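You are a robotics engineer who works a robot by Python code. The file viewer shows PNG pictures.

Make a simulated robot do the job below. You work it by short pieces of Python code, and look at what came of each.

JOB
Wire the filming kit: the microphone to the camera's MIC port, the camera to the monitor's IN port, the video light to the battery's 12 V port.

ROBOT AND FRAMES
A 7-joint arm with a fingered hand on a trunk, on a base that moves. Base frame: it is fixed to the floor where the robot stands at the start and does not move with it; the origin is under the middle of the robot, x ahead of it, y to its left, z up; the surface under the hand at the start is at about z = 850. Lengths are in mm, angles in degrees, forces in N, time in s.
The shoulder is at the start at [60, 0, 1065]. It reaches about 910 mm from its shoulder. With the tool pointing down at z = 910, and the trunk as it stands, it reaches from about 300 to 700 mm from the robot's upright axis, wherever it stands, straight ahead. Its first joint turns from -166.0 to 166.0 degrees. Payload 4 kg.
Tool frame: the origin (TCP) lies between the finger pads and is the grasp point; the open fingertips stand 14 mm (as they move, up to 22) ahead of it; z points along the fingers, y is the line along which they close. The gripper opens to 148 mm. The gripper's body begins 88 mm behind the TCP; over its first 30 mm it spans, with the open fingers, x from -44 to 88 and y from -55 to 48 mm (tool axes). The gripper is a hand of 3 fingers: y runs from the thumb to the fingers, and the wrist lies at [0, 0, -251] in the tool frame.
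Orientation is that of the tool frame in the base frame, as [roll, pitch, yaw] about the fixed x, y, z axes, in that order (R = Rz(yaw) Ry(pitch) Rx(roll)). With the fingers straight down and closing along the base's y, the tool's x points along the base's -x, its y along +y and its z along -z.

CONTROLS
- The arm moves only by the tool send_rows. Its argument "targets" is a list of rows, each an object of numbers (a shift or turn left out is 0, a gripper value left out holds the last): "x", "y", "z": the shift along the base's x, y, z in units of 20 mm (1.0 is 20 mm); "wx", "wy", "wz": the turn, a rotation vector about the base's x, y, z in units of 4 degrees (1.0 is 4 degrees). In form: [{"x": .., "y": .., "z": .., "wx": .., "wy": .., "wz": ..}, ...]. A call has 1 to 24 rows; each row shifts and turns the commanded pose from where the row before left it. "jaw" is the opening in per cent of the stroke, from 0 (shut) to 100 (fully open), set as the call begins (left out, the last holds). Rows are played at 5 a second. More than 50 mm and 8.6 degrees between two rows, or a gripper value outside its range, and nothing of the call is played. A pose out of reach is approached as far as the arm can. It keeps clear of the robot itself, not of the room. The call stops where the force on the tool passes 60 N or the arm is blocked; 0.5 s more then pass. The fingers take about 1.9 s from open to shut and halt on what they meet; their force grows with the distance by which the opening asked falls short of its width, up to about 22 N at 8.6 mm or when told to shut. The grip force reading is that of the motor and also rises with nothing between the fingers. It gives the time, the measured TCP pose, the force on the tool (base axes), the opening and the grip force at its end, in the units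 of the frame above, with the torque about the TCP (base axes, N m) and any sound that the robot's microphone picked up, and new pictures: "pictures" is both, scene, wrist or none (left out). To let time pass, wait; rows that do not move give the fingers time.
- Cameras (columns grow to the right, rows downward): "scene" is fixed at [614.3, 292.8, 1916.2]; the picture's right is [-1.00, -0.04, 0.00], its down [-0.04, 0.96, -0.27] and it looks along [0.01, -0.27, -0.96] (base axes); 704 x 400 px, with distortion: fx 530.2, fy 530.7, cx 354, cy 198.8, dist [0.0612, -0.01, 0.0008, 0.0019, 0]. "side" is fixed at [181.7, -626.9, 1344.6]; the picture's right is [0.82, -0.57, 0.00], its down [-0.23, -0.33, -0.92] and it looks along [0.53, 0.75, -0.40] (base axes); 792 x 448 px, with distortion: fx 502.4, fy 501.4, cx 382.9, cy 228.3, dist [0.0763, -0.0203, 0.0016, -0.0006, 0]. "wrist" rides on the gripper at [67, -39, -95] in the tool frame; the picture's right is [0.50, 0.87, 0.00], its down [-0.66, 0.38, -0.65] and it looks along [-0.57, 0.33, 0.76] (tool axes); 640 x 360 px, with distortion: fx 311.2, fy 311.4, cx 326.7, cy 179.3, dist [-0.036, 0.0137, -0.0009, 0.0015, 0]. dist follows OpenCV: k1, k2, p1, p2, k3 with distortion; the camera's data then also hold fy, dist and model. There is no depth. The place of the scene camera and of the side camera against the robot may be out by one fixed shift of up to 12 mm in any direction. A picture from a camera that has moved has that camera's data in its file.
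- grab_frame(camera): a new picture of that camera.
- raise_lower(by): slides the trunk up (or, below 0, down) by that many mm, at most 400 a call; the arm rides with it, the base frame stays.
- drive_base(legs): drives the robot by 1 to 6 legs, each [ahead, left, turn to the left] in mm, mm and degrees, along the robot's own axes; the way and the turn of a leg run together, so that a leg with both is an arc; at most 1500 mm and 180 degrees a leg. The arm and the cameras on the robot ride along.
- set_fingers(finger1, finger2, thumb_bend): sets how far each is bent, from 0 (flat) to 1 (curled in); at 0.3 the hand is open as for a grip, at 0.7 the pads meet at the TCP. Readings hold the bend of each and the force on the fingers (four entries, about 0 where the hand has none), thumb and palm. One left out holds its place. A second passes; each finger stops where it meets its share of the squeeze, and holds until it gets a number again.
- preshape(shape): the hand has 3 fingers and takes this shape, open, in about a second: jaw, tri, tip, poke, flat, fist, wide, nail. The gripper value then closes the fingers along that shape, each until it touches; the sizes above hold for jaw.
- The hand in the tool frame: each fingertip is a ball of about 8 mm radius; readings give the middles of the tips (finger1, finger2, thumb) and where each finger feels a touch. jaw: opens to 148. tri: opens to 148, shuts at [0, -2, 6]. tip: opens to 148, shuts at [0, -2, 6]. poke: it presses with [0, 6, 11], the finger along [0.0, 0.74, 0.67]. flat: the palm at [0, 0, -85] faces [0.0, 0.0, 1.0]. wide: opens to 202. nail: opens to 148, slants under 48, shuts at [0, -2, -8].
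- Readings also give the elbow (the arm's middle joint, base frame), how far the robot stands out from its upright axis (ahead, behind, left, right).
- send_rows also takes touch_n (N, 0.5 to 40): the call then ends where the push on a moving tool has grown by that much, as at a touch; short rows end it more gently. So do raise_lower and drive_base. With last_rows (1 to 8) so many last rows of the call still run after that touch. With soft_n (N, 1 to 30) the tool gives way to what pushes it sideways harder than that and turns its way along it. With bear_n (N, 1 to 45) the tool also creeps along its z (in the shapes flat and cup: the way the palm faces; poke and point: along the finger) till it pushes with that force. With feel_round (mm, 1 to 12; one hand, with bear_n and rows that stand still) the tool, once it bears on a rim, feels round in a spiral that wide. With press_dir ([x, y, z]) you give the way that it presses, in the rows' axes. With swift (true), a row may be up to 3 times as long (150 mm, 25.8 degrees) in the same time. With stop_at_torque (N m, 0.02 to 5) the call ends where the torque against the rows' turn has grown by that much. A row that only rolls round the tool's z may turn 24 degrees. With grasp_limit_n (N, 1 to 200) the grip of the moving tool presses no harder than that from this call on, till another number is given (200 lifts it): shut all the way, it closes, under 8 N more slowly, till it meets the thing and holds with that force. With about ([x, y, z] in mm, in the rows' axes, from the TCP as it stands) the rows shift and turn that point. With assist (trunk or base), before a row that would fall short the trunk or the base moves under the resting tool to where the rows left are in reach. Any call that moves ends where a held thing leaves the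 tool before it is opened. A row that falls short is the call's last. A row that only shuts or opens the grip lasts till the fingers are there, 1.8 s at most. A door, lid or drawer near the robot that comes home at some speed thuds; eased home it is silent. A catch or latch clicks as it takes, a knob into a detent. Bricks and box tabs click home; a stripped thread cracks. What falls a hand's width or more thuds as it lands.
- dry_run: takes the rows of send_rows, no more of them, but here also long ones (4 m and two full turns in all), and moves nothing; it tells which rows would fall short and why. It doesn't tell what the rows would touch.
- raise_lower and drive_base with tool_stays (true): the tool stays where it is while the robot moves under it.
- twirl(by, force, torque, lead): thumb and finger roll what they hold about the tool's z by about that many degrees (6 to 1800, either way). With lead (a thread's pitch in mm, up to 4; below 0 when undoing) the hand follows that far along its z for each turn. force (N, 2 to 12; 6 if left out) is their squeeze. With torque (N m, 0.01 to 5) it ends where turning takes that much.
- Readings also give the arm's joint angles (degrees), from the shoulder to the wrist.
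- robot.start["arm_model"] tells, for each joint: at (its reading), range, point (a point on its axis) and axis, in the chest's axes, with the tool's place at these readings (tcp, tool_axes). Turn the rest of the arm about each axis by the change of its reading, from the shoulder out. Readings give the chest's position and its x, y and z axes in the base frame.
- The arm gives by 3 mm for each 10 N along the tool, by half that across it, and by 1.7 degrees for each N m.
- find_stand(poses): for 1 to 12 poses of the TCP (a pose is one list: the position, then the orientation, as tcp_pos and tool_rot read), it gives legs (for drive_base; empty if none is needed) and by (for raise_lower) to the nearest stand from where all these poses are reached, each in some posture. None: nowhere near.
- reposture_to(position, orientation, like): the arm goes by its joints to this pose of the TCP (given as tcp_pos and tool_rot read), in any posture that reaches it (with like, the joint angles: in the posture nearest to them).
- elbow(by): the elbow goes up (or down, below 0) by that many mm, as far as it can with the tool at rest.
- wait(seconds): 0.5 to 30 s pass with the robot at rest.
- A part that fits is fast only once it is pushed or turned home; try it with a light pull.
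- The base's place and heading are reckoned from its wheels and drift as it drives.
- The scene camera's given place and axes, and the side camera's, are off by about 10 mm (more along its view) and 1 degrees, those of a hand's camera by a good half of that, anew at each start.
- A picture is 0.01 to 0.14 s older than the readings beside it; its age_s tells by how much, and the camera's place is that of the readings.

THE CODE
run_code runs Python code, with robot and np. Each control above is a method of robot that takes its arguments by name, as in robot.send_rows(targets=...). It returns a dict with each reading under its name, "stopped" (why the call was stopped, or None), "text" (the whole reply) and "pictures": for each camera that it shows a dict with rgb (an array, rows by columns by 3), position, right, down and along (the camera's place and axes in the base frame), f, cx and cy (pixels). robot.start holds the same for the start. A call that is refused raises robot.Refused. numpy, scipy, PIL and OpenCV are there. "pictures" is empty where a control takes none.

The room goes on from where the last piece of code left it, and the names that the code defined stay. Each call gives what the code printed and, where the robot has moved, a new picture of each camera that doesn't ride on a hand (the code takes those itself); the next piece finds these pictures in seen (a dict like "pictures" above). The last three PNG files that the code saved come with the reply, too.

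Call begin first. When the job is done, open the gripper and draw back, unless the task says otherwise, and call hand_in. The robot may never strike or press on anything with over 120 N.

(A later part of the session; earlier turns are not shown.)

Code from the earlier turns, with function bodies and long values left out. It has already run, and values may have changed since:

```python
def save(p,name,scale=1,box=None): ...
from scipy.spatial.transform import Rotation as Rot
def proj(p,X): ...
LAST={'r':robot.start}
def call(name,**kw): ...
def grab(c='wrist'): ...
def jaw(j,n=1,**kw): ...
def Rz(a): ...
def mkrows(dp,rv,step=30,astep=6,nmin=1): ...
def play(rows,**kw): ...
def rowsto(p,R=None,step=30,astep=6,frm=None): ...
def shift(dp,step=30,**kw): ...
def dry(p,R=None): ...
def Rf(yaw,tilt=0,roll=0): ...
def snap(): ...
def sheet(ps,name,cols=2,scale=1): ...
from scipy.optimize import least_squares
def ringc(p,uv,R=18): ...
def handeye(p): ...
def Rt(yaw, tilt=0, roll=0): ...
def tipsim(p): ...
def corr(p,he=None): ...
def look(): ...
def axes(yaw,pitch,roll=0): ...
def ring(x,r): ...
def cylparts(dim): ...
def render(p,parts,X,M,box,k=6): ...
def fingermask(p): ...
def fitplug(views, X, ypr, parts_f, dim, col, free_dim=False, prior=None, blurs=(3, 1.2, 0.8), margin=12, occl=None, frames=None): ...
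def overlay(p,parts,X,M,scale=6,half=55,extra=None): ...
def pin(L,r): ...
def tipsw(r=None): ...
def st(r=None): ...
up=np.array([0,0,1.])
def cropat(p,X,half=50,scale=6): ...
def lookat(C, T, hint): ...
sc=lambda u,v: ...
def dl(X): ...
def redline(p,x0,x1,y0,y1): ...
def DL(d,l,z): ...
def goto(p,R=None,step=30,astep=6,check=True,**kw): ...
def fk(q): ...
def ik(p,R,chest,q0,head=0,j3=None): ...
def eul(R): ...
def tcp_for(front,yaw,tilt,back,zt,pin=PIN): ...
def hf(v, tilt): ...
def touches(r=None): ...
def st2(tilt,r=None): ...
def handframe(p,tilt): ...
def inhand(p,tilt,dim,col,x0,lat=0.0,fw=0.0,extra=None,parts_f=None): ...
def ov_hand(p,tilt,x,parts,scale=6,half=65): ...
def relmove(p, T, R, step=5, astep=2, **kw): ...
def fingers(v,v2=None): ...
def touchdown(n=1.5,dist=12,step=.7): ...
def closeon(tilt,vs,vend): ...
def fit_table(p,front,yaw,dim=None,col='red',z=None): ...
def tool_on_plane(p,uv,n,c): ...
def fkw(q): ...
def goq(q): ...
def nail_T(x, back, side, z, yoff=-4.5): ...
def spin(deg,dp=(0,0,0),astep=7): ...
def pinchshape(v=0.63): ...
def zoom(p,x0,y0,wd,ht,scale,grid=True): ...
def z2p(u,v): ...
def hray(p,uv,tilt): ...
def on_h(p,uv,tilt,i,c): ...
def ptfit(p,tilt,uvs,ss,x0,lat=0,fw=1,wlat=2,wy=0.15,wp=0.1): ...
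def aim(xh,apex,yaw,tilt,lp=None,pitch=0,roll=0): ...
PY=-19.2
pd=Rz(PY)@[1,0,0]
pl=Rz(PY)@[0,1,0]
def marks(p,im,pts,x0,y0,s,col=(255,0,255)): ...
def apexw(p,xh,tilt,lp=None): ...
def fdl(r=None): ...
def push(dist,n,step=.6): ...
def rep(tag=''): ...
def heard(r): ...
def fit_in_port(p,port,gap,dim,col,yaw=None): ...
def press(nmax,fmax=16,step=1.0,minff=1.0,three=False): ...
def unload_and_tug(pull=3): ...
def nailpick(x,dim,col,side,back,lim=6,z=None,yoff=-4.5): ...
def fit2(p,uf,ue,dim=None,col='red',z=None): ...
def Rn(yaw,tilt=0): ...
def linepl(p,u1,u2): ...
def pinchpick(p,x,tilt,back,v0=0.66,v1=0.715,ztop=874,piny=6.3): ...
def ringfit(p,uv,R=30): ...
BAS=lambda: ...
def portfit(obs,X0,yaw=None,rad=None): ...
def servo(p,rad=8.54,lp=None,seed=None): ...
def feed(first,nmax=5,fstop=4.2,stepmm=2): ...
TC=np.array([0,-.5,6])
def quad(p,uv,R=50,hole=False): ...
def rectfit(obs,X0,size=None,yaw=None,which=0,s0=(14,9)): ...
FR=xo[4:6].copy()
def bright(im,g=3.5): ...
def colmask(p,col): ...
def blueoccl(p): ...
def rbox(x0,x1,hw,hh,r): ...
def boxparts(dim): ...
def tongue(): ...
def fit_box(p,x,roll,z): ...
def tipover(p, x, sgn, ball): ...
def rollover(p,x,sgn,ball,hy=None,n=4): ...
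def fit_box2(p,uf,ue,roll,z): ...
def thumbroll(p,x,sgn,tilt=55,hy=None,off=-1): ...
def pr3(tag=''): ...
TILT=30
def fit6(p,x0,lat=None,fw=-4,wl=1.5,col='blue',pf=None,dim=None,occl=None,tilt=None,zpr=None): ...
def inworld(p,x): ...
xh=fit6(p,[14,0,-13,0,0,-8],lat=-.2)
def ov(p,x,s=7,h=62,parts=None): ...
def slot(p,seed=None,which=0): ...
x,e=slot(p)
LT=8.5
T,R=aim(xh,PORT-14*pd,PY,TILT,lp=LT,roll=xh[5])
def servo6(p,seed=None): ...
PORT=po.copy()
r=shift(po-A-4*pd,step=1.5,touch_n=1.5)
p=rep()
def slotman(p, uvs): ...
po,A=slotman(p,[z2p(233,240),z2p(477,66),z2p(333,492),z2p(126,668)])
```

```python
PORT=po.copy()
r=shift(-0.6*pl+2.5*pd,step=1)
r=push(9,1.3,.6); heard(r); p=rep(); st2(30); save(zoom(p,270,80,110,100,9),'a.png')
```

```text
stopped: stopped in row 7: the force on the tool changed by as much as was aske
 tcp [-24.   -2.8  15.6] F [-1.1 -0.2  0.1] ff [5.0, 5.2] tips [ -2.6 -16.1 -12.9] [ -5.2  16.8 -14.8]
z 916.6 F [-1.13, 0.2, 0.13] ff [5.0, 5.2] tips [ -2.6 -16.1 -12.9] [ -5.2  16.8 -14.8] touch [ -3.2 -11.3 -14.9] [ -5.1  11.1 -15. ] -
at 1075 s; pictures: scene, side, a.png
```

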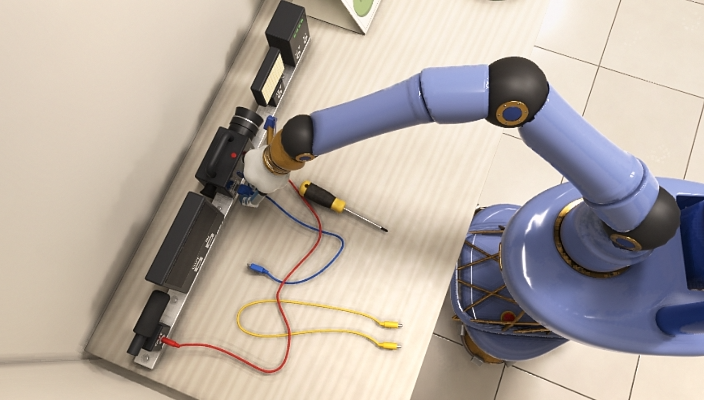

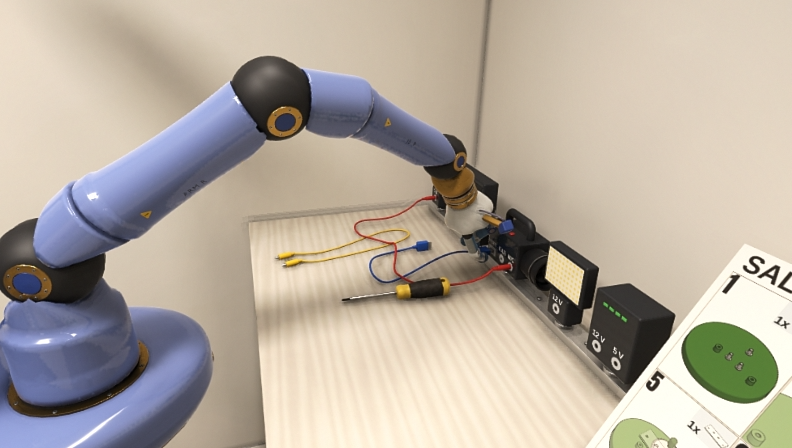

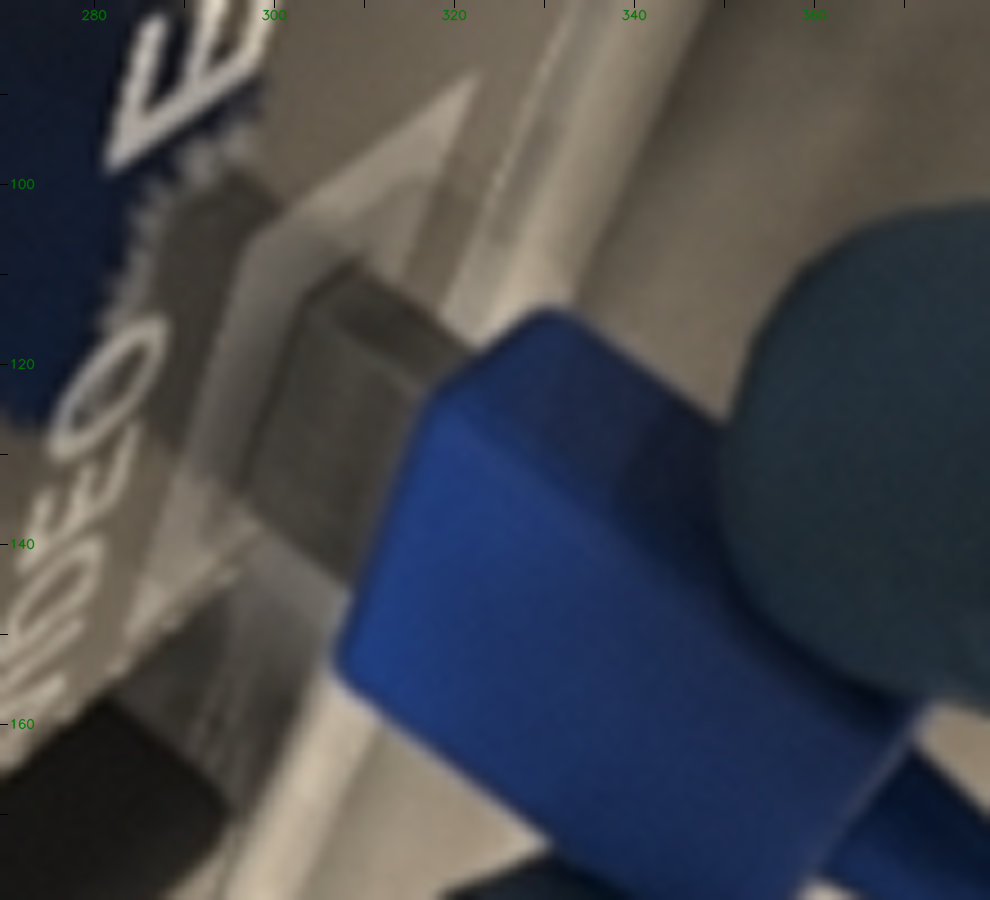

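```python
ZX,ZY=260,70
ims=press(6,fmax=3.2,step=1.0,minff=2); st2(30); sheet(ims,'a.png',3); p=look(); save(zoom(p,270,80,110,100,9),'b.png')
```

```text
0 tcp [-22.6  -3.3  14.6] F [-1.9 -0.7 -0.4] ff [5.1 5.1 0. ] tips [ -3.1 -16.3 -12.9] [ -5.2  16.8 -14.8] [-42.8  -0.8  19.4]
1 tcp [-22.5  -4.   15. ] F [-2.1 -0.3 -0.1] ff [5.  5.2 0.1] tips [ -3.1 -16.3 -12.9] [ -6.1  16.8 -14.7] [-42.8  -0.8  19.4]
2 tcp [-22.2  -4.1  16.1] F [-3.2 -0.5  0.1] ff [5.1 5.2 0. ] tips [ -3.1 -16.3 -12.9] [ -6.1  16.8 -14.7] [-42.8  -0.8  19.4]
z 916.8 F [-3.23, 0.59, 0.07] ff [5.1, 5.2] tips [ -3.1 -16.3 -12.9] [ -6.1  16.8 -14.7] touch [ -3.8 -10.9 -15.1] [ -6.1  11.4 -15.2] -
at 1079 s; pictures: scene, side, a.png, b.png
```

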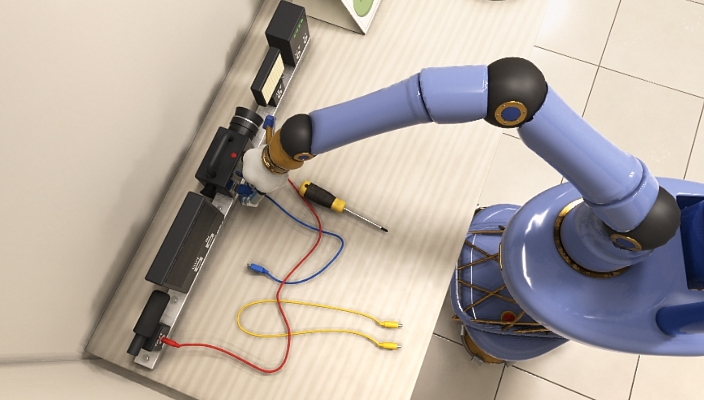

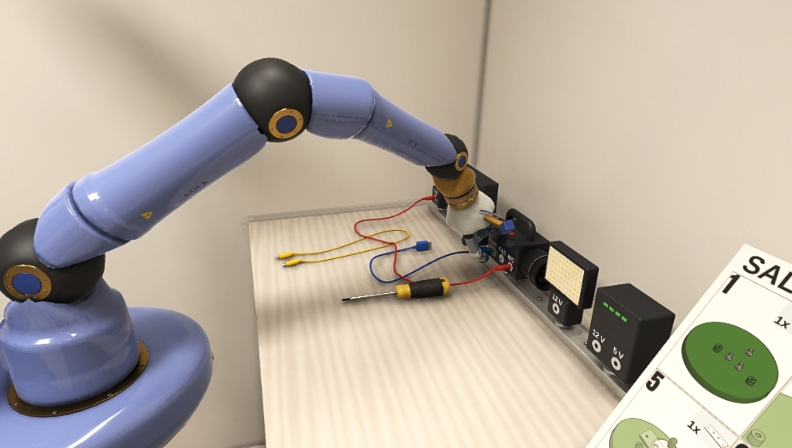

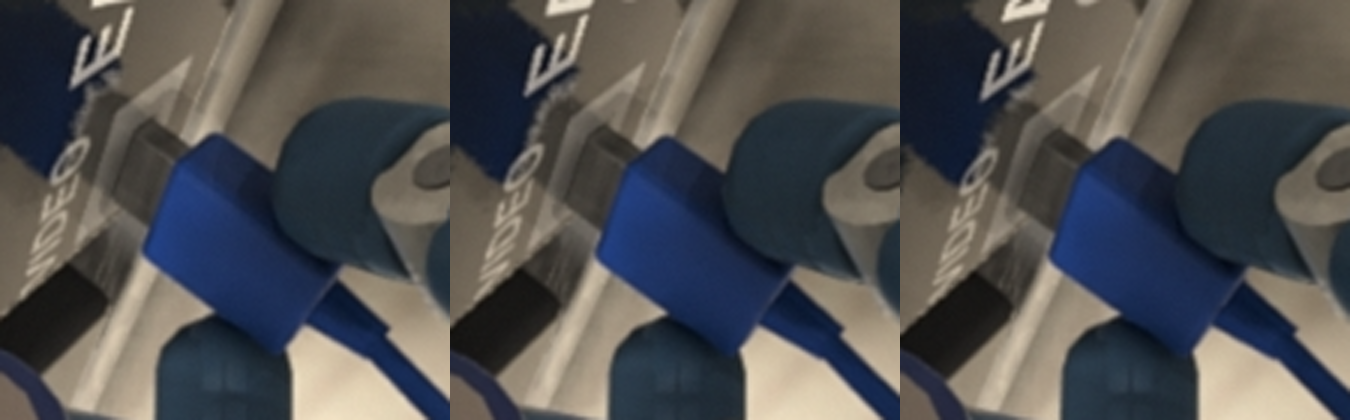

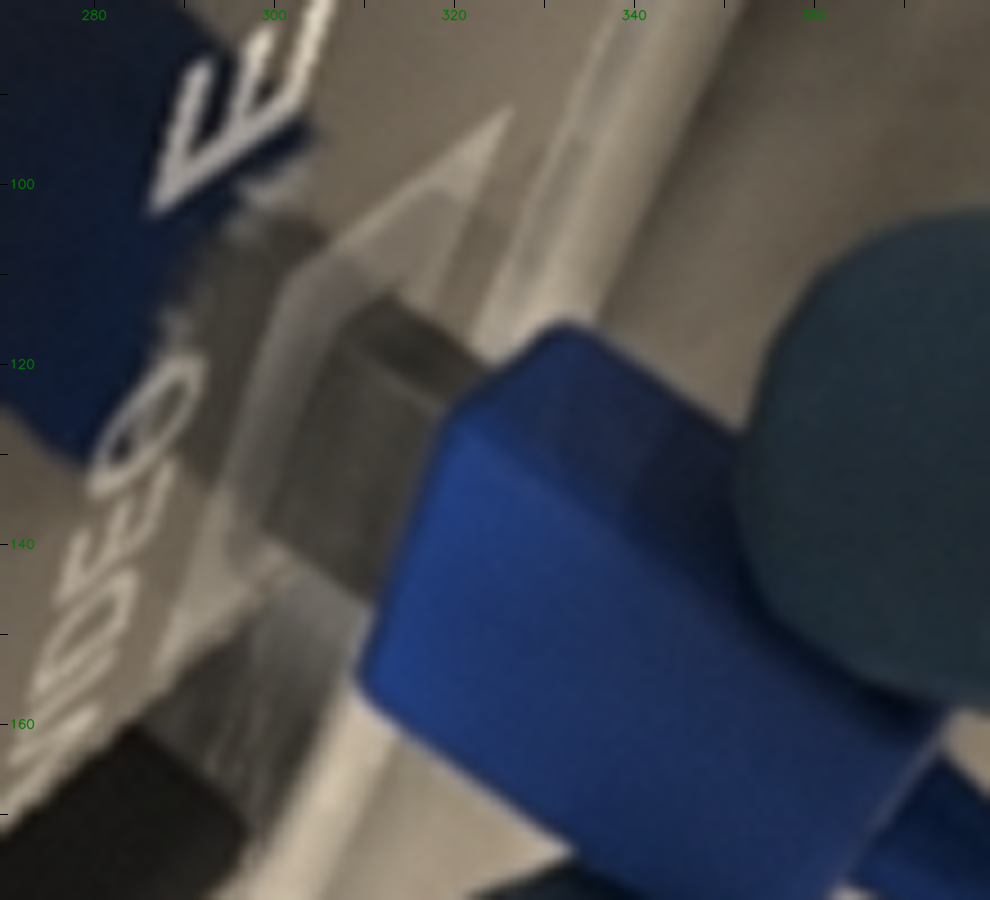

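```python
ims=press(5,fmax=5.8,step=1.0,minff=2.5); st2(30); sheet(ims,'a.png',3); p=look(); save(zoom(p,270,80,110,100,9),'b.png')
```

```text
0 tcp [-20.9  -4.   15.3] F [-3.6 -1.   0.3] ff [5.3 5.  0. ] tips [ -3.8 -16.4 -13.6] [ -6.6  16.9 -15.9] [-42.8  -0.8  19.4]
1 tcp [-20.7  -3.7  14.8] F [-4.2 -0.2  0.2] ff [5.2 5.4 0.1] tips [ -3.8 -16.4 -13.6] [ -6.6  16.9 -15.9] [-42.8  -0.8  19.4]
2 tcp [-20.1  -4.   14.9] F [-4.4 -0.3  0.2] ff [5.2 5.5 0. ] tips [ -3.8 -16.4 -13.6] [ -8.2  17.3 -15.8] [-42.8  -0.8  19.4]
3 tcp [-17.4  -4.6  14.9] F [-4.4 -0.7  0.1] ff [4.7 4.5 0. ] tips [ -3.8 -16.4 -13.6] [ -8.2  17.3 -15.8] [-42.8  -0.8  19.4]
4 tcp [-17.5  -4.5  14.9] F [-4.8 -0.5 -0.3] ff [4.7 4.6 0.1] tips [ -3.8 -16.4 -13.6] [ -8.2  17.3 -15.8] [-42.8  -0.8  19.4]
z 915.6 F [-4.73, 1.14, -0.31] ff [4.7, 4.6] tips [ -3.8 -16.4 -13.6] [ -8.2  17.3 -15.8] touch [ -4.9 -11.2 -16. ] [ -7.4  10.9 -16.8] -
at 1085 s; pictures: scene, side, a.png, b.png
```

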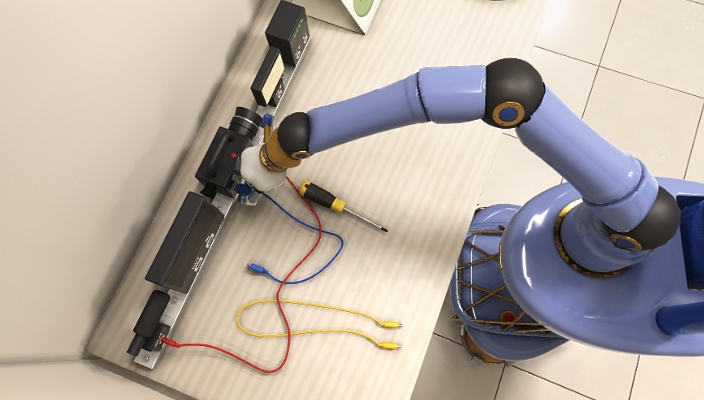

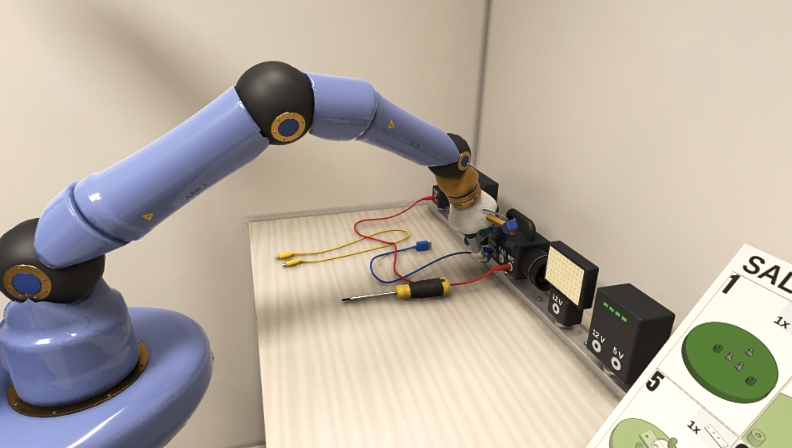

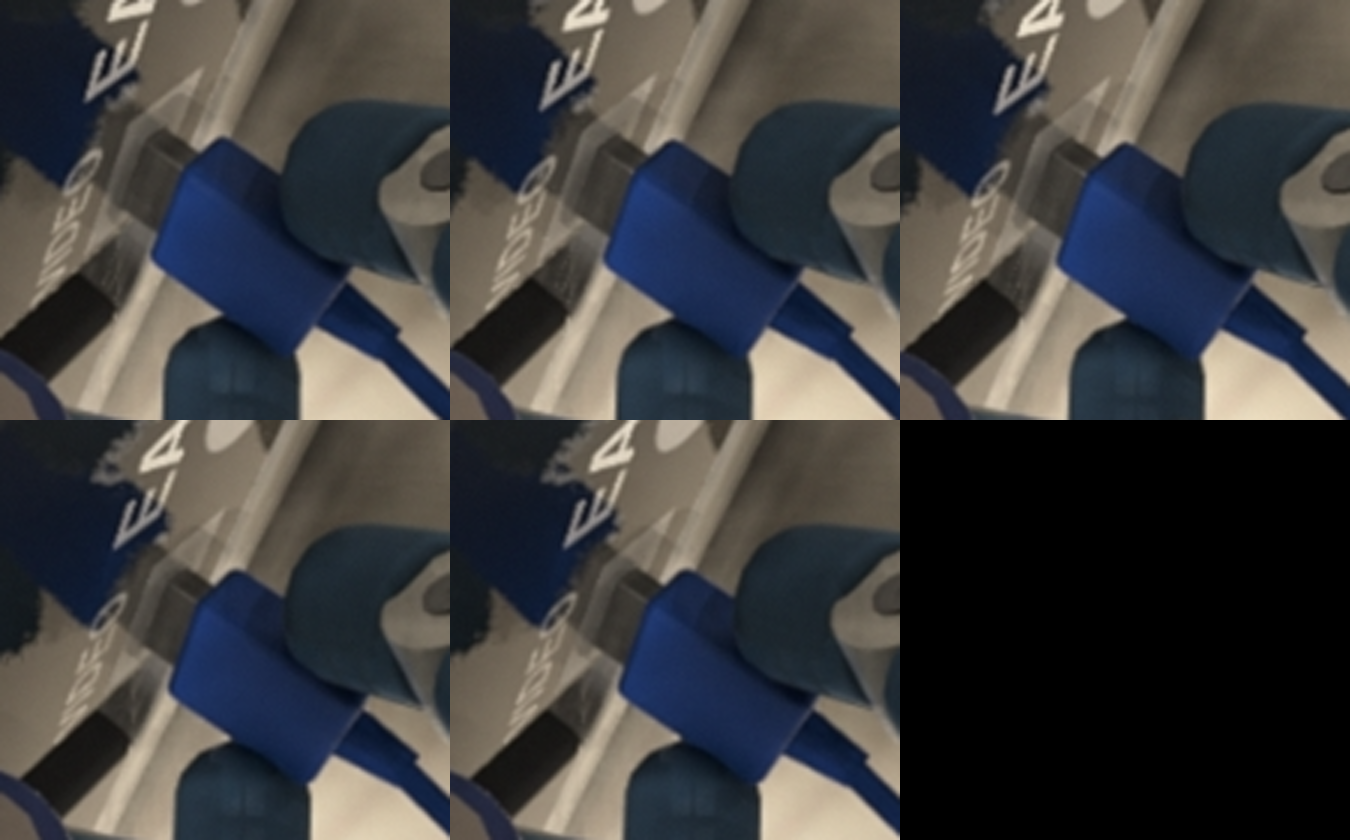

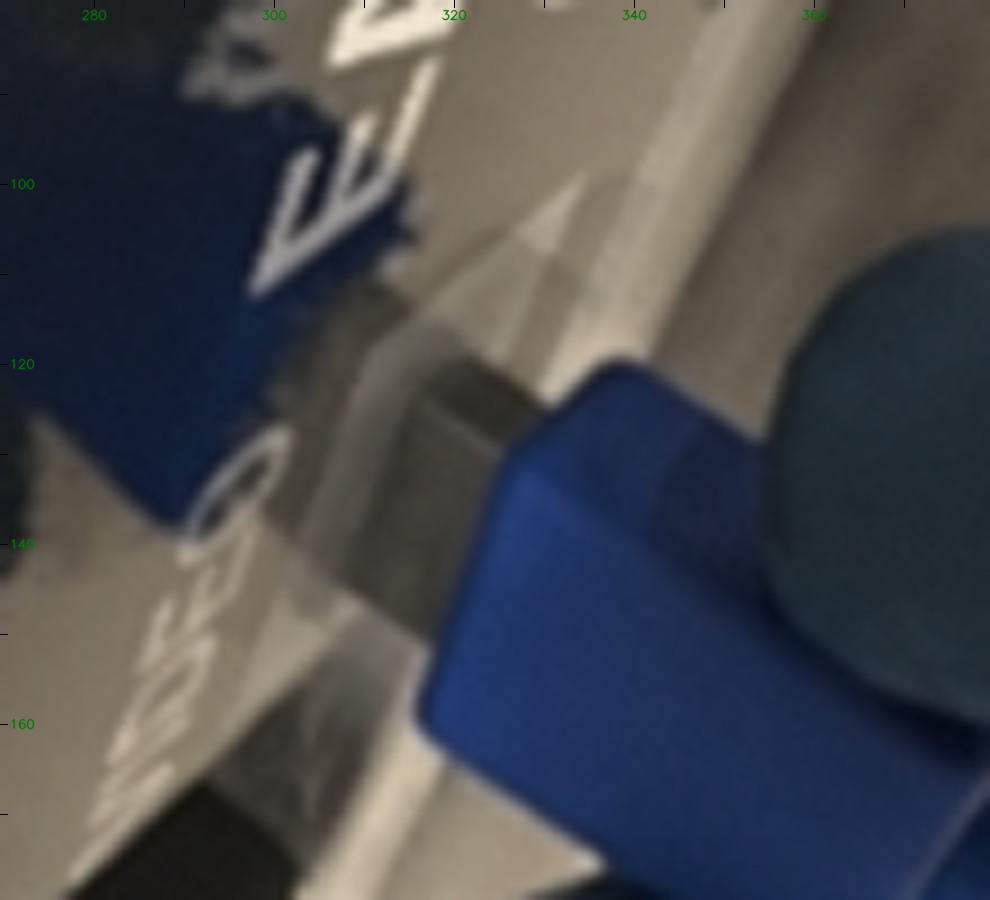

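```python
for i in range(6):
    r=call('send_rows',targets=mkrows(-0.8*pd,[0,0,0],.4)+[{}]*2); F=fdl()
    if F[0]>-1.2: break
print(i,F)
r=fingers(0.60); r=call('wait',seconds=1); st2(30); a=zoom(grab(),250,70,160,160,4)
r=shift(-10*pd+10*up-3*pl,step=2); r=shift(-25*pd+8*up,step=4); r=call('wait',seconds=.5); p=look(); N1=p
sheet([a,zoom(p,220,20,160,160,4)],'a.png'); save(p,'b.png',2)
```

```text
3 [-0.9 -1.2 -0.1]
z 915.8 F [0.01, -0.14, -0.17] ff [0.0, 0.0] tips [ -8.  -23.  -11.5] [ -8.8  22.9 -12.6]
at 1096 s; pictures: scene, side, a.png, b.png
```

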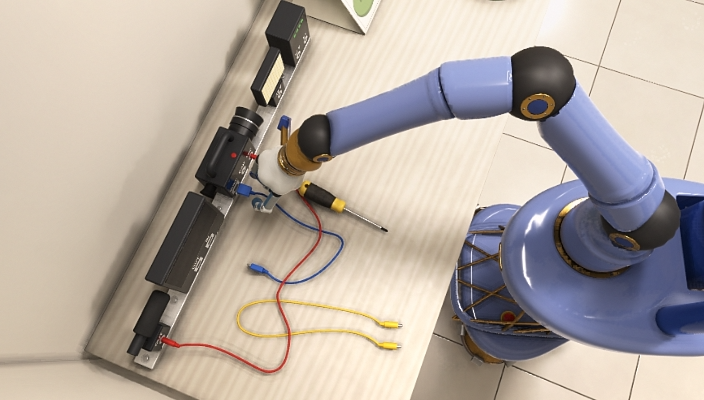

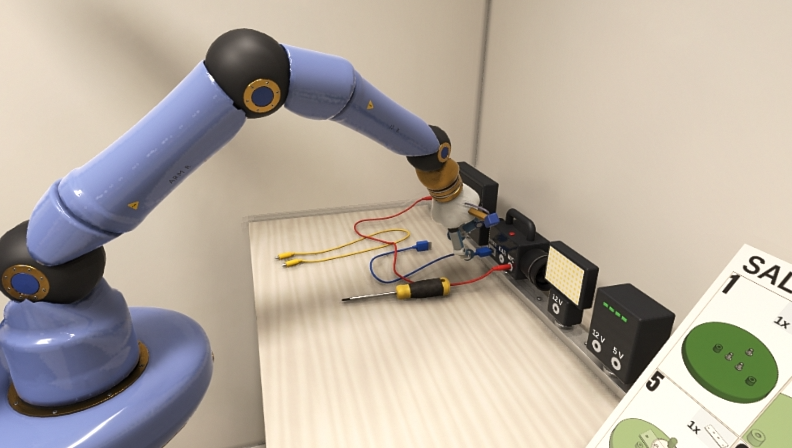

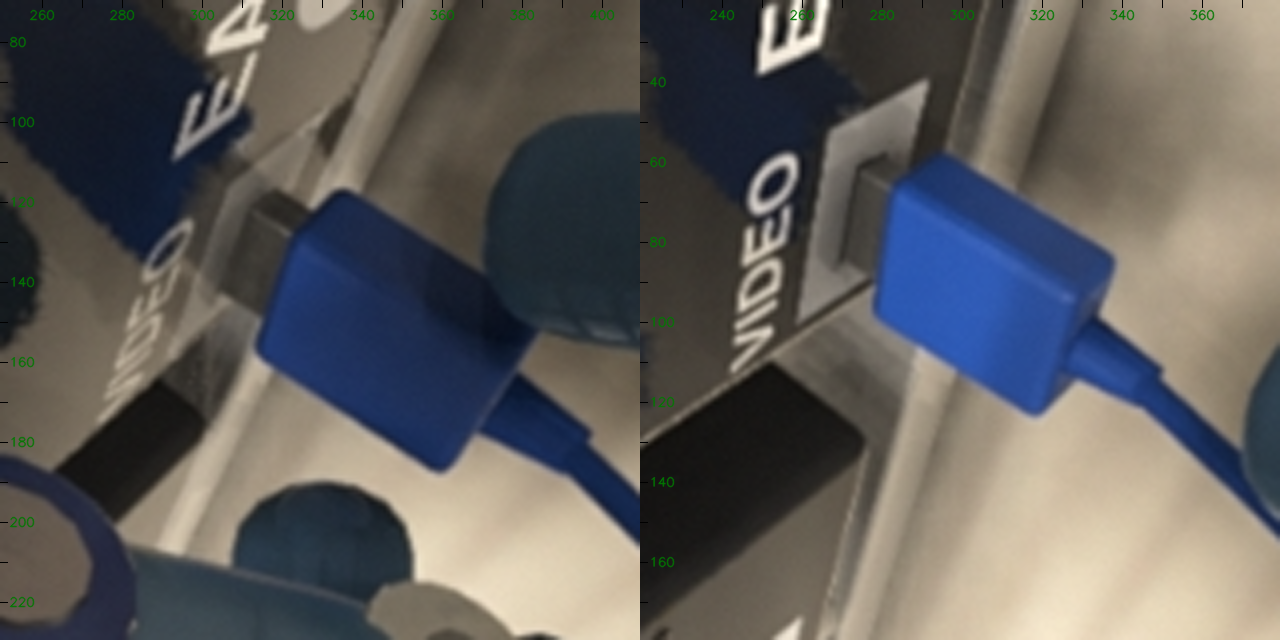

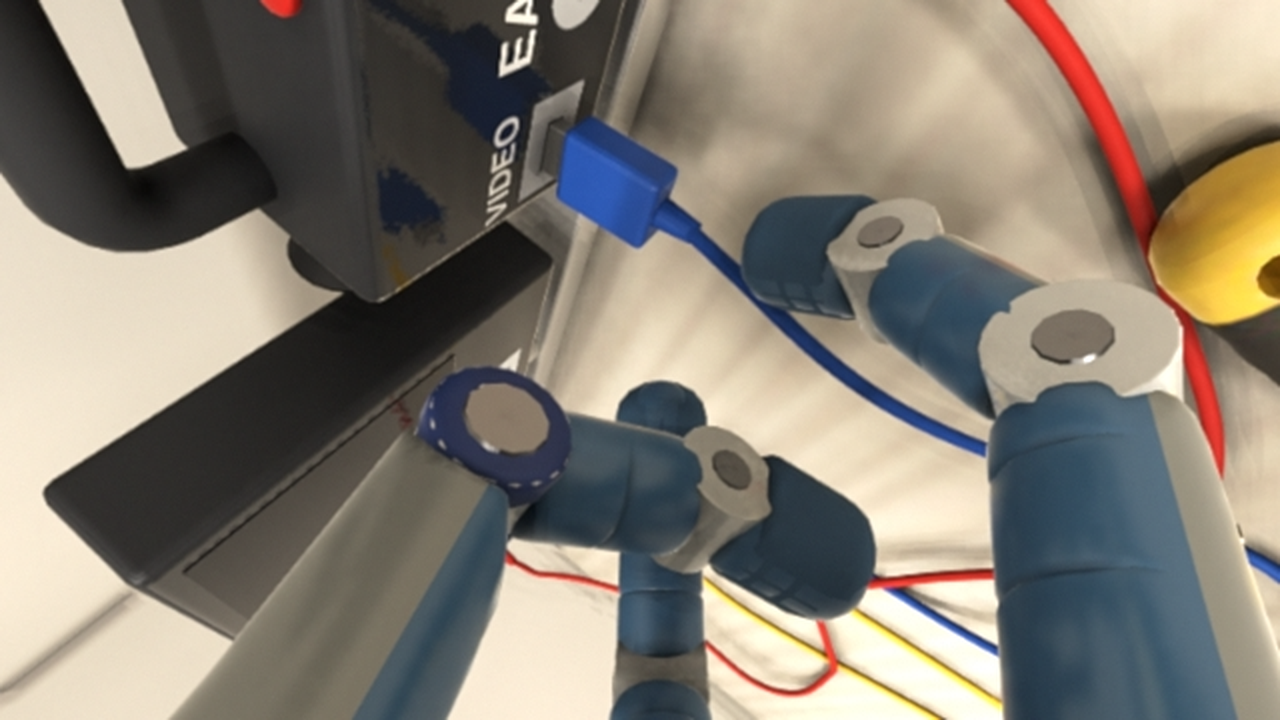

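```python
O,Rr=handframe(N1,30); x0=np.r_[Rr.T@(PORT-5.5*pd-O),Rot.from_matrix(Rr.T@axes(PY,0)).as_euler('ZYX',degrees=True)*[1,-1,1]]
xf=fit6(N1,x0); X,M,an=inworld(N1,xf); print((X-PORT)@BAS(),an)
r=goto(PORT-100*pd+65*up+15*pl,Rt(PY,35),step=8,astep=3)
def to_tripod():
    r=call('set_fingers',thumb_bend=0.6); r=call('wait',seconds=2); r=jaw(24,3); r=call('wait',seconds=1); print(r['fingertips'],r['shape'])
to_tripod()
for t in (48,60,72):
    r=goto(PORT-70*pd+52*up,Rt(PY,t),step=10,astep=3,touch_n=4); heard(r)
    e=dl(np.array(r['elbow'])); print(t,r['joint angles'],e)
    if e[1]>560 or r['stopped']: break
p=look(); save(p,'a.png',2)
```

```text
[-5.7 -1.3  0.1] [-16.3   5.2  -2.6]
[[23.0, 12.7, 6.0], [-22.7, 12.2, 6.0], [-0.2, -25.7, 6.3]] tip
48 [-17.2, 34.2, -19.8, 100.9, -76.0, 7.2, -82.3] [ 316.8  235.3 1313.7]
60 [-52.3, 61.8, -70.6, 108.3, -41.3, -23.8, -84.4] [ 258.9  394.  1202.4]
72 [-58.4, 80.0, -79.0, 113.0, -16.3, -32.4, -87.9] [ 238.   429.2 1107.2]
at 1108 s; pictures: scene, side, a.png
```

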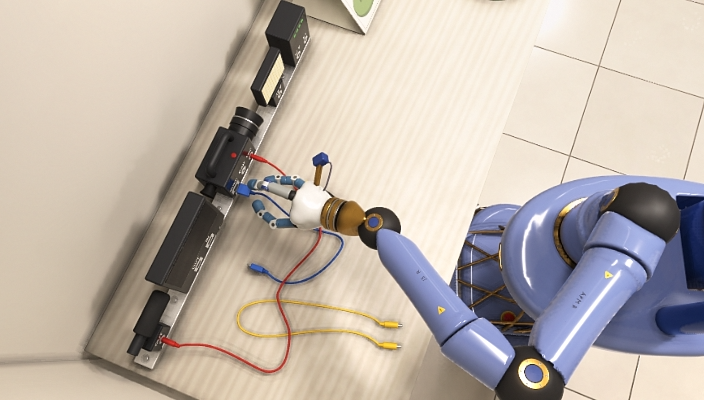

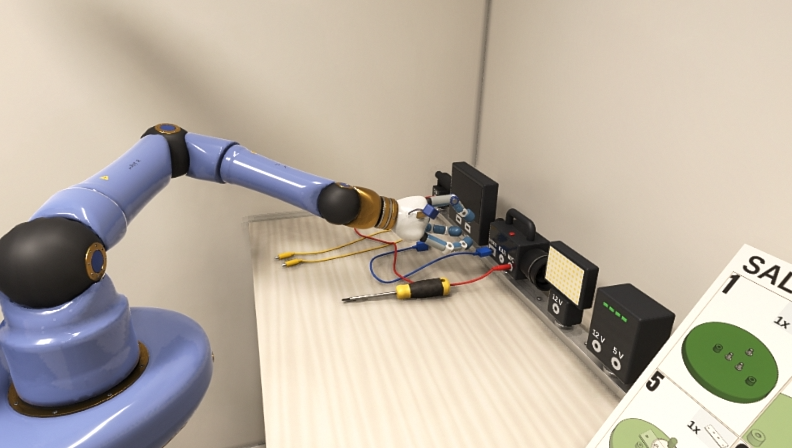

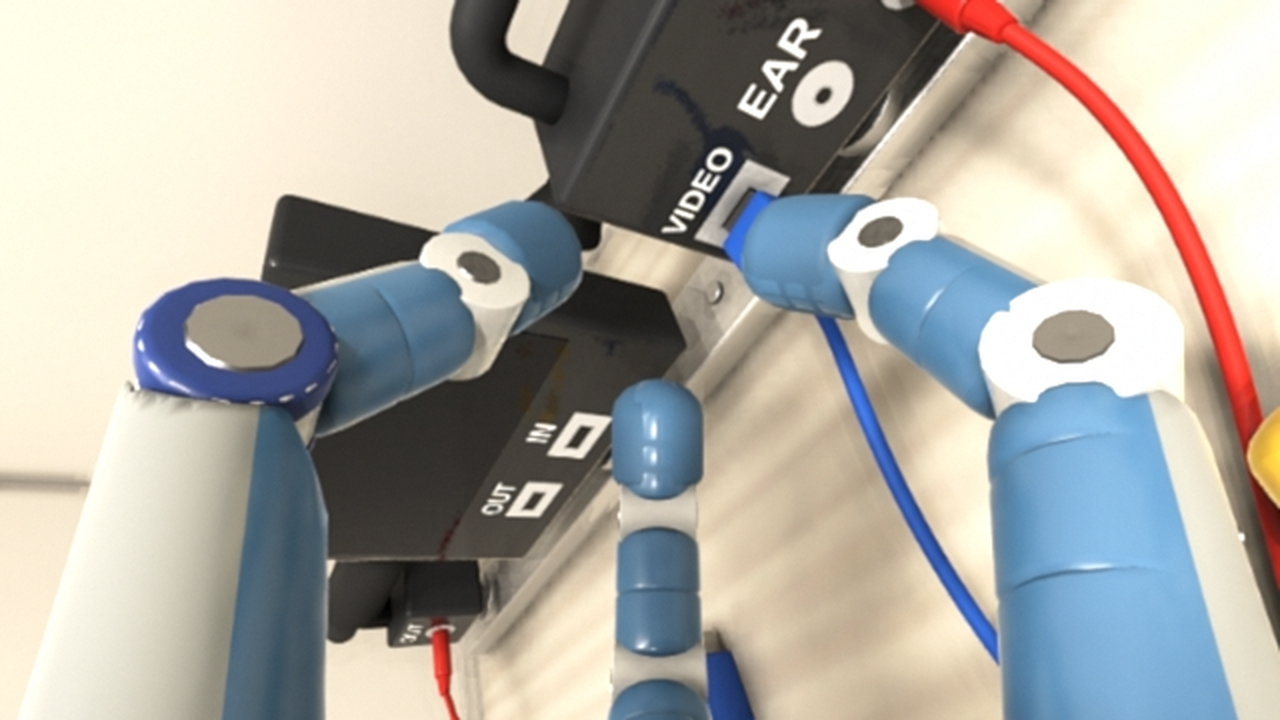

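```python
TILT=72; R=Rt(PY,72)
G=PORT-24*pd-2*pl-1.5*up
r=goto(G-R@TC+15*up-8*pd,R,step=4,astep=2,touch_n=2); heard(r); r=call('wait',seconds=.5); p=look()
def box_in_port(p,gap):
    O,Rr=handframe(p,TILT); x0=np.r_[Rr.T@(PORT-gap*pd-O),Rot.from_matrix(Rr.T@axes(PY,0)).as_euler('ZYX',degrees=True)*[1,-1,1]]
    xf=fit6(p,x0,zpr=x0[2],fw=x0[0],wl=.7); X,M,an=inworld(p,xf); print('front',(X-PORT)@BAS(),an); return xf,X,M
xf,X,M=box_in_port(p,5.5); save(ov(p,xf,6,75),'a.png'); save(p,'b.png',2)
```

```text
front [-5.4 -1.1  0.3] [-16.7   5.6  -1.3]
at 1111 s; pictures: scene, side, a.png, b.png
```

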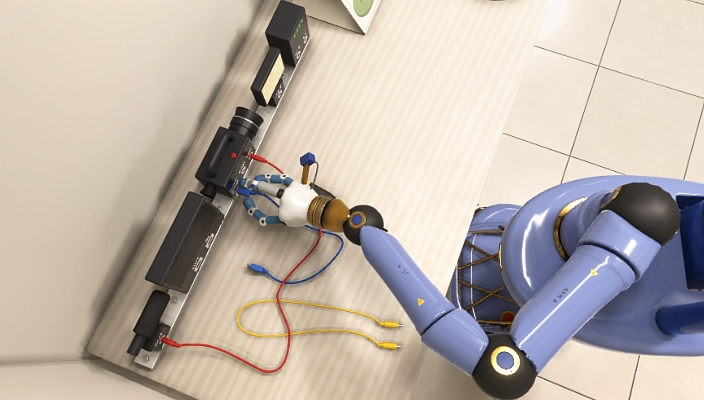

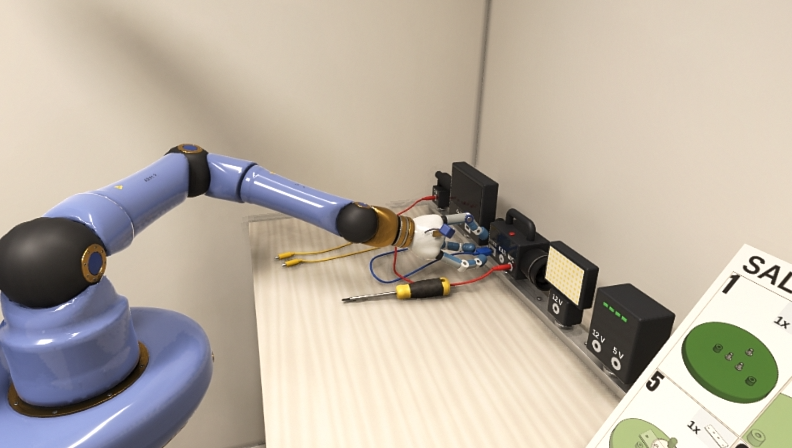

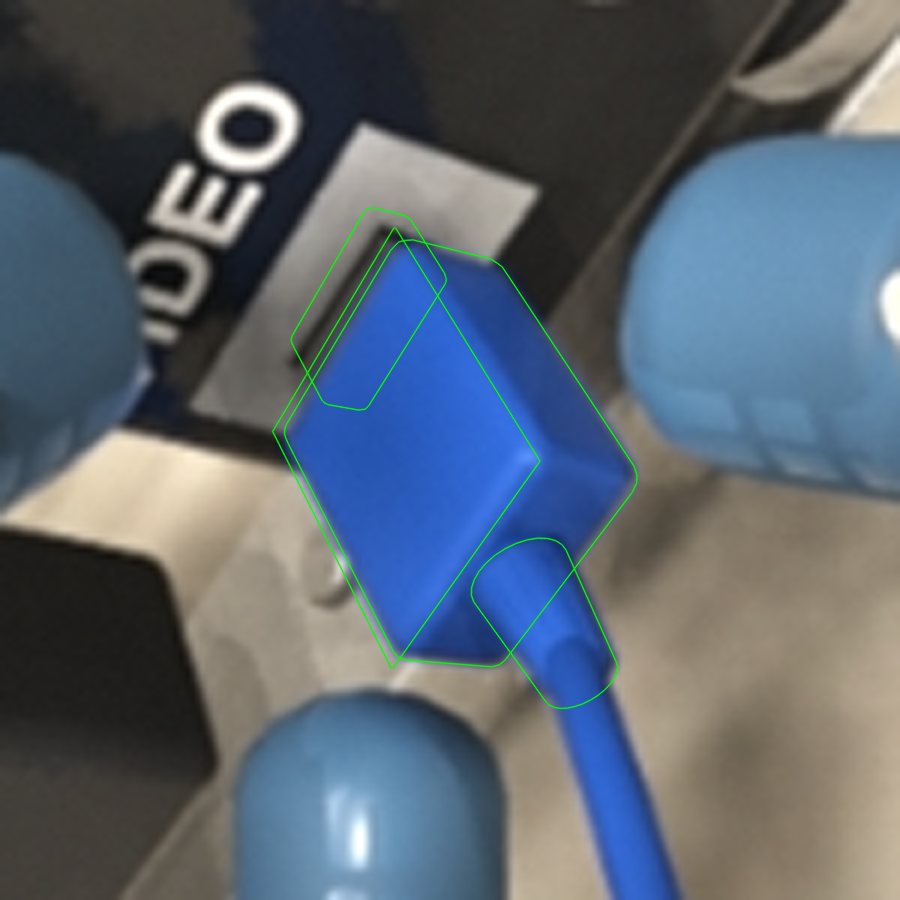

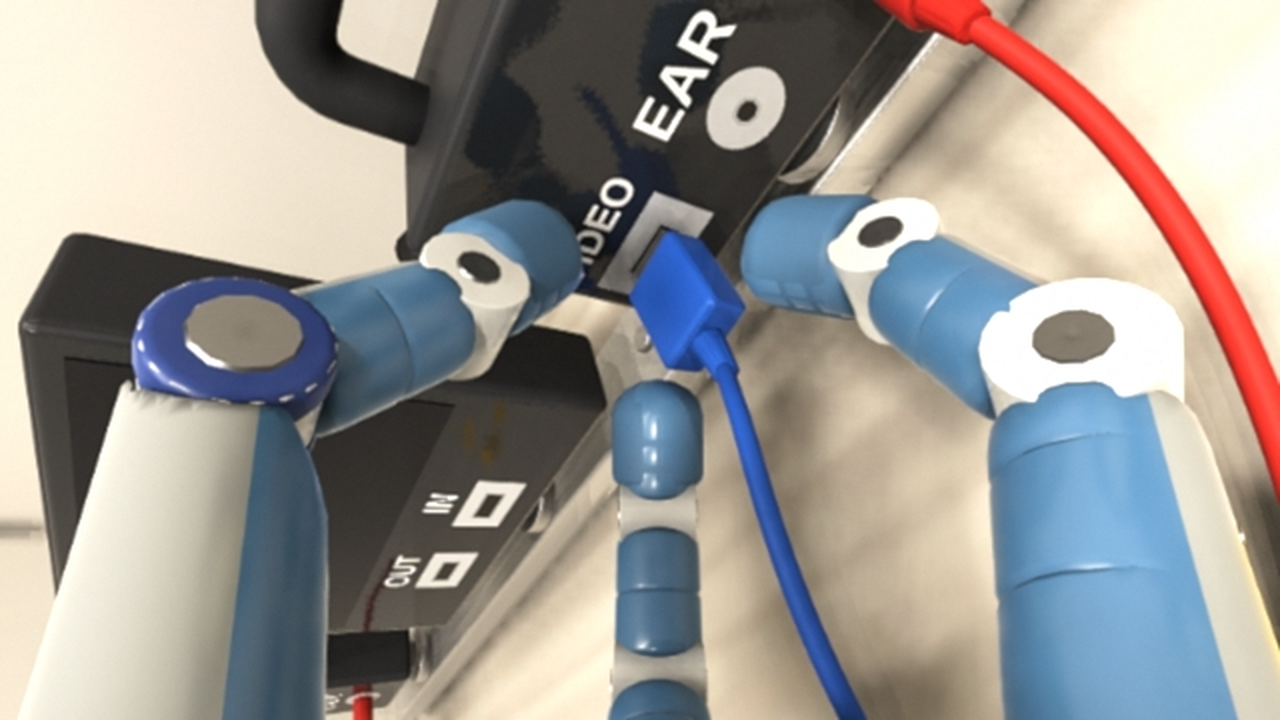

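```python
G=X-18*M[:,0]-1.0*up
r=relmove(p,G-R@TC,R,2,1,touch_n=2); heard(r); p=rep(); ZX,ZY=250,90; a=zoom(p,ZX,ZY,150,140,4)
r=call('send_rows',targets=[{}]*10,jaw=0,grasp_limit_n=6); heard(r); p=rep(); pr3(); b=zoom(p,ZX,ZY,150,140,4)
sheet([a,b],'a.png')
```

```text
tcp [-29.1  -0.5  -0.1] F [-0.2 -0.1  0. ] ff [0.0, 0.1] tips [  1.8 -23.  -13.9] [  1.9  22.7 -13.5]
 tcp [-29.1  -0.5  -0. ] F [ 0.1 -0.3  0.4] ff [5.7, 5.4] tips [  3.4 -14.1  -9.7] [  3.1  16.5 -10.5]
 z 900.3 F [ 0.1 -0.3  0.4] ff [5.7 5.4 5.2] tips [  3.4 -14.1  -9.7] [  3.1  16.5 -10.5] [ 9.3  0.4 10. ] touch [ 3.3 -9.9 -6.6] [ 2.8 11.2 -7.5] [ 9.9 -0.   4. ]
at 1117 s; pictures: scene, side, a.png
```

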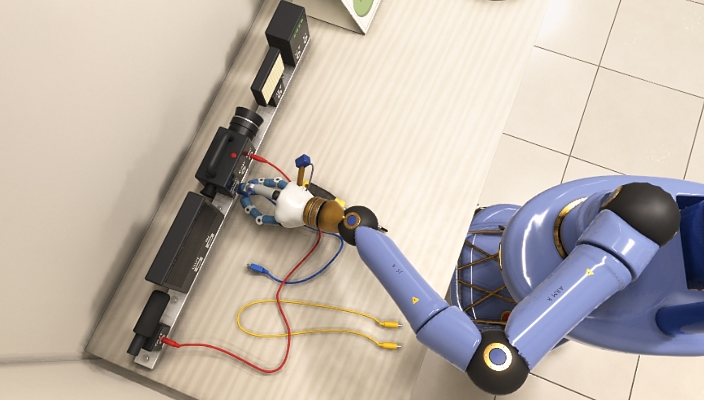

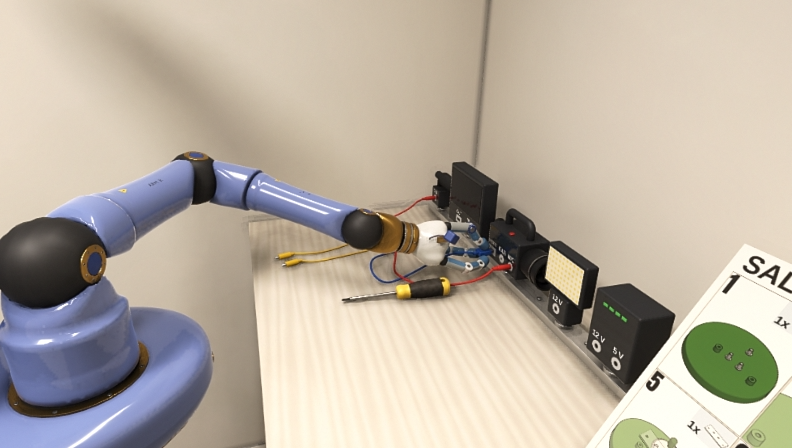

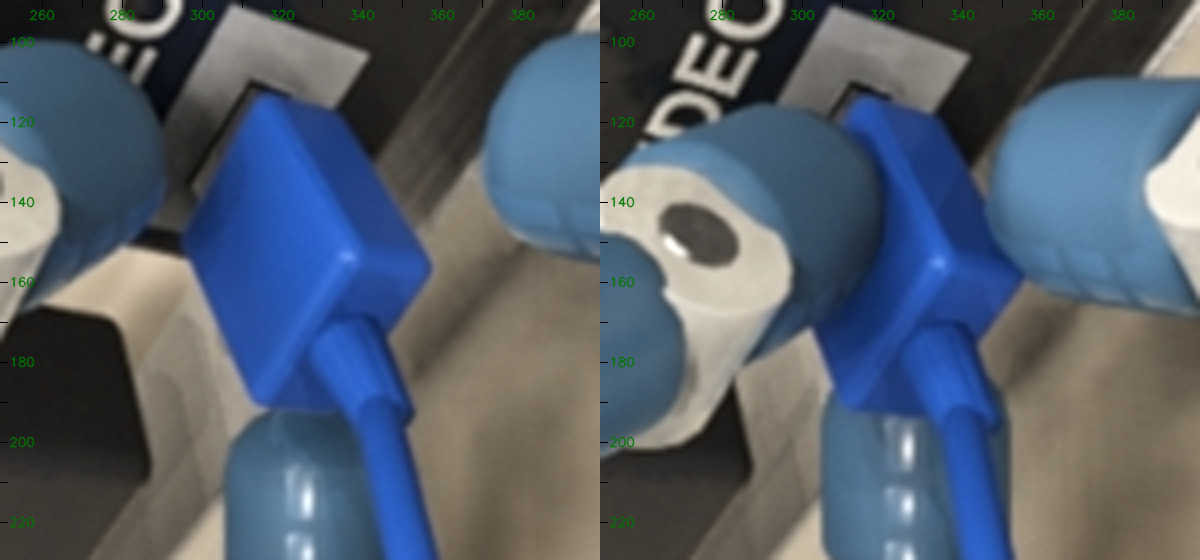

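```python
r=call('send_rows',targets=[{}]*5,jaw=0,grasp_limit_n=16); pr3()
r=shift(1.3*up+0.3*pl+1*pd,step=.5); p=rep()
ims=press(14,fmax=18,three=True); sheet(ims[::2]+ims[-1:],'a.png',4)
```

```text
z 900.5 F [ 1.2 -0.3  0.8] ff [13.6 13.  14.3] tips [  3.4 -14.1  -9.7] [ 1.8 15.1 -9.9] [ 7.3 -0.3  9.8] touch [ 2.4 -9.7 -5.4] [ 2.6 12.5 -5.9] [ 9.6 -0.1  3.8] 
 tcp [-28.    0.4  -0.2] F [-2.  -0.9 -0.4] ff [14.6, 13.2] tips [  2.4 -13.3  -9.4] [ 1.8 15.1 -9.9]
0 tcp [-27.7   1.7  -0.6] F [-3.6 -0.6 -0.4] ff [14.5 13.2 13.7] tips [  2.4 -13.3  -9.4] [ 1.8 15.1 -9.9] [ 7.3 -0.3  9.8]
1 tcp [-27.4   1.6  -0.5] F [-5.2 -0.9 -0.5] ff [15.  13.4 13.8] tips [  3.6 -12.6  -8.7] [ 1.8 15.1 -9.9] [ 7.3 -0.3  9.8]
2 tcp [-28.1   0.3   1.2] F [-6.8 -1.6 -0.6] ff [15.3 13.8 14.1] tips [  3.6 -12.6  -8.7] [ 1.8 15.1 -9.9] [ 7.3 -0.3  9.8]
3 tcp [-25.5  -2.    1.1] F [-6.7 -1.6  0.1] ff [14.6 10.5 18. ] tips [  3.3 -12.   -7.8] [ -0.3   8.8 -10.2] [ 7.3 -0.3  9.8]
4 tcp [-25.6  -2.1   0.8] F [-8.3 -2.3  0.4] ff [13.8 13.1 19.9] tips [  2.5 -12.4  -7.6] [ 0.1  9.  -9.2] [ 8.7  0.7 10.5]
5 tcp [-25.4  -2.3   0.7] F [-11.   -2.   -0.1] ff [12.5 13.9 19.8] tips [  2.5 -12.4  -7.6] [ 0.8  9.7 -9.6] [ 8.7  0.7 10.5]
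6 tcp [-24.5  -1.7   0.9] F [-13.3  -1.5   0.8] ff [12.6 13.7 20.6] tips [  2.5 -12.4  -7.6] [  0.6  11.1 -10. ] [ 8.7  0.7 10.5]
7 tcp [-24.4  -1.3   1.8] F [-14.5  -0.9   1. ] ff [11.7 16.4 19.7] tips [  3.6 -12.4  -3.6] [  0.6  11.1 -10. ] [ 8.3  0.1 10.3]
8 tcp [-24.2  -1.4   2. ] F [-14.2  -0.8   0.8] ff [12.8 17.2 19.4] tips [  4.3 -11.8  -5.8] [  0.6  11.1 -10. ] [ 7.1 -0.   9.8]
9 tcp [-24.   -1.6   1.2] F [-17.2  -0.4   0.5] ff [14.1 18.5 19.2] tips [  2.1 -11.9  -6.2] [ -0.4  10.2 -10.5] [ 7.8 -0.1  9.9]
10 tcp [-20.3  -3.2   2.9] F [-15.7  -1.4   2.5] ff [14.4 11.3 17.9] tips [  2.1 -11.9  -6.2] [ -0.9   7.  -12.4] [6.4 0.3 8.4]
11 tcp [-20.   -3.4   3. ] F [-16.2  -2.5   2.7] ff [14.  13.3 18.3] tips [  2.1 -11.9  -6.2] [ -0.9   7.  -12.4] [6.4 0.3 8.4]
12 tcp [-21.7  -4.3   4.7] F [-17.3  -2.    1.4] ff [14.1 16.8 19.7] tips [  2.1 -11.9  -6.2] [ -0.5   6.8 -11.6] [6.4 0.3 8.4]
13 tcp [-17.4  -5.    5.4] F [-12.5  -2.5   2.8] ff [11.9 12.2 17.1] tips [  2.4 -10.6  -4.3] [ -2.5   4.4 -12.8] [ 5.7 -0.6  8. ]
at 1140 s; pictures: scene, side, a.png
```

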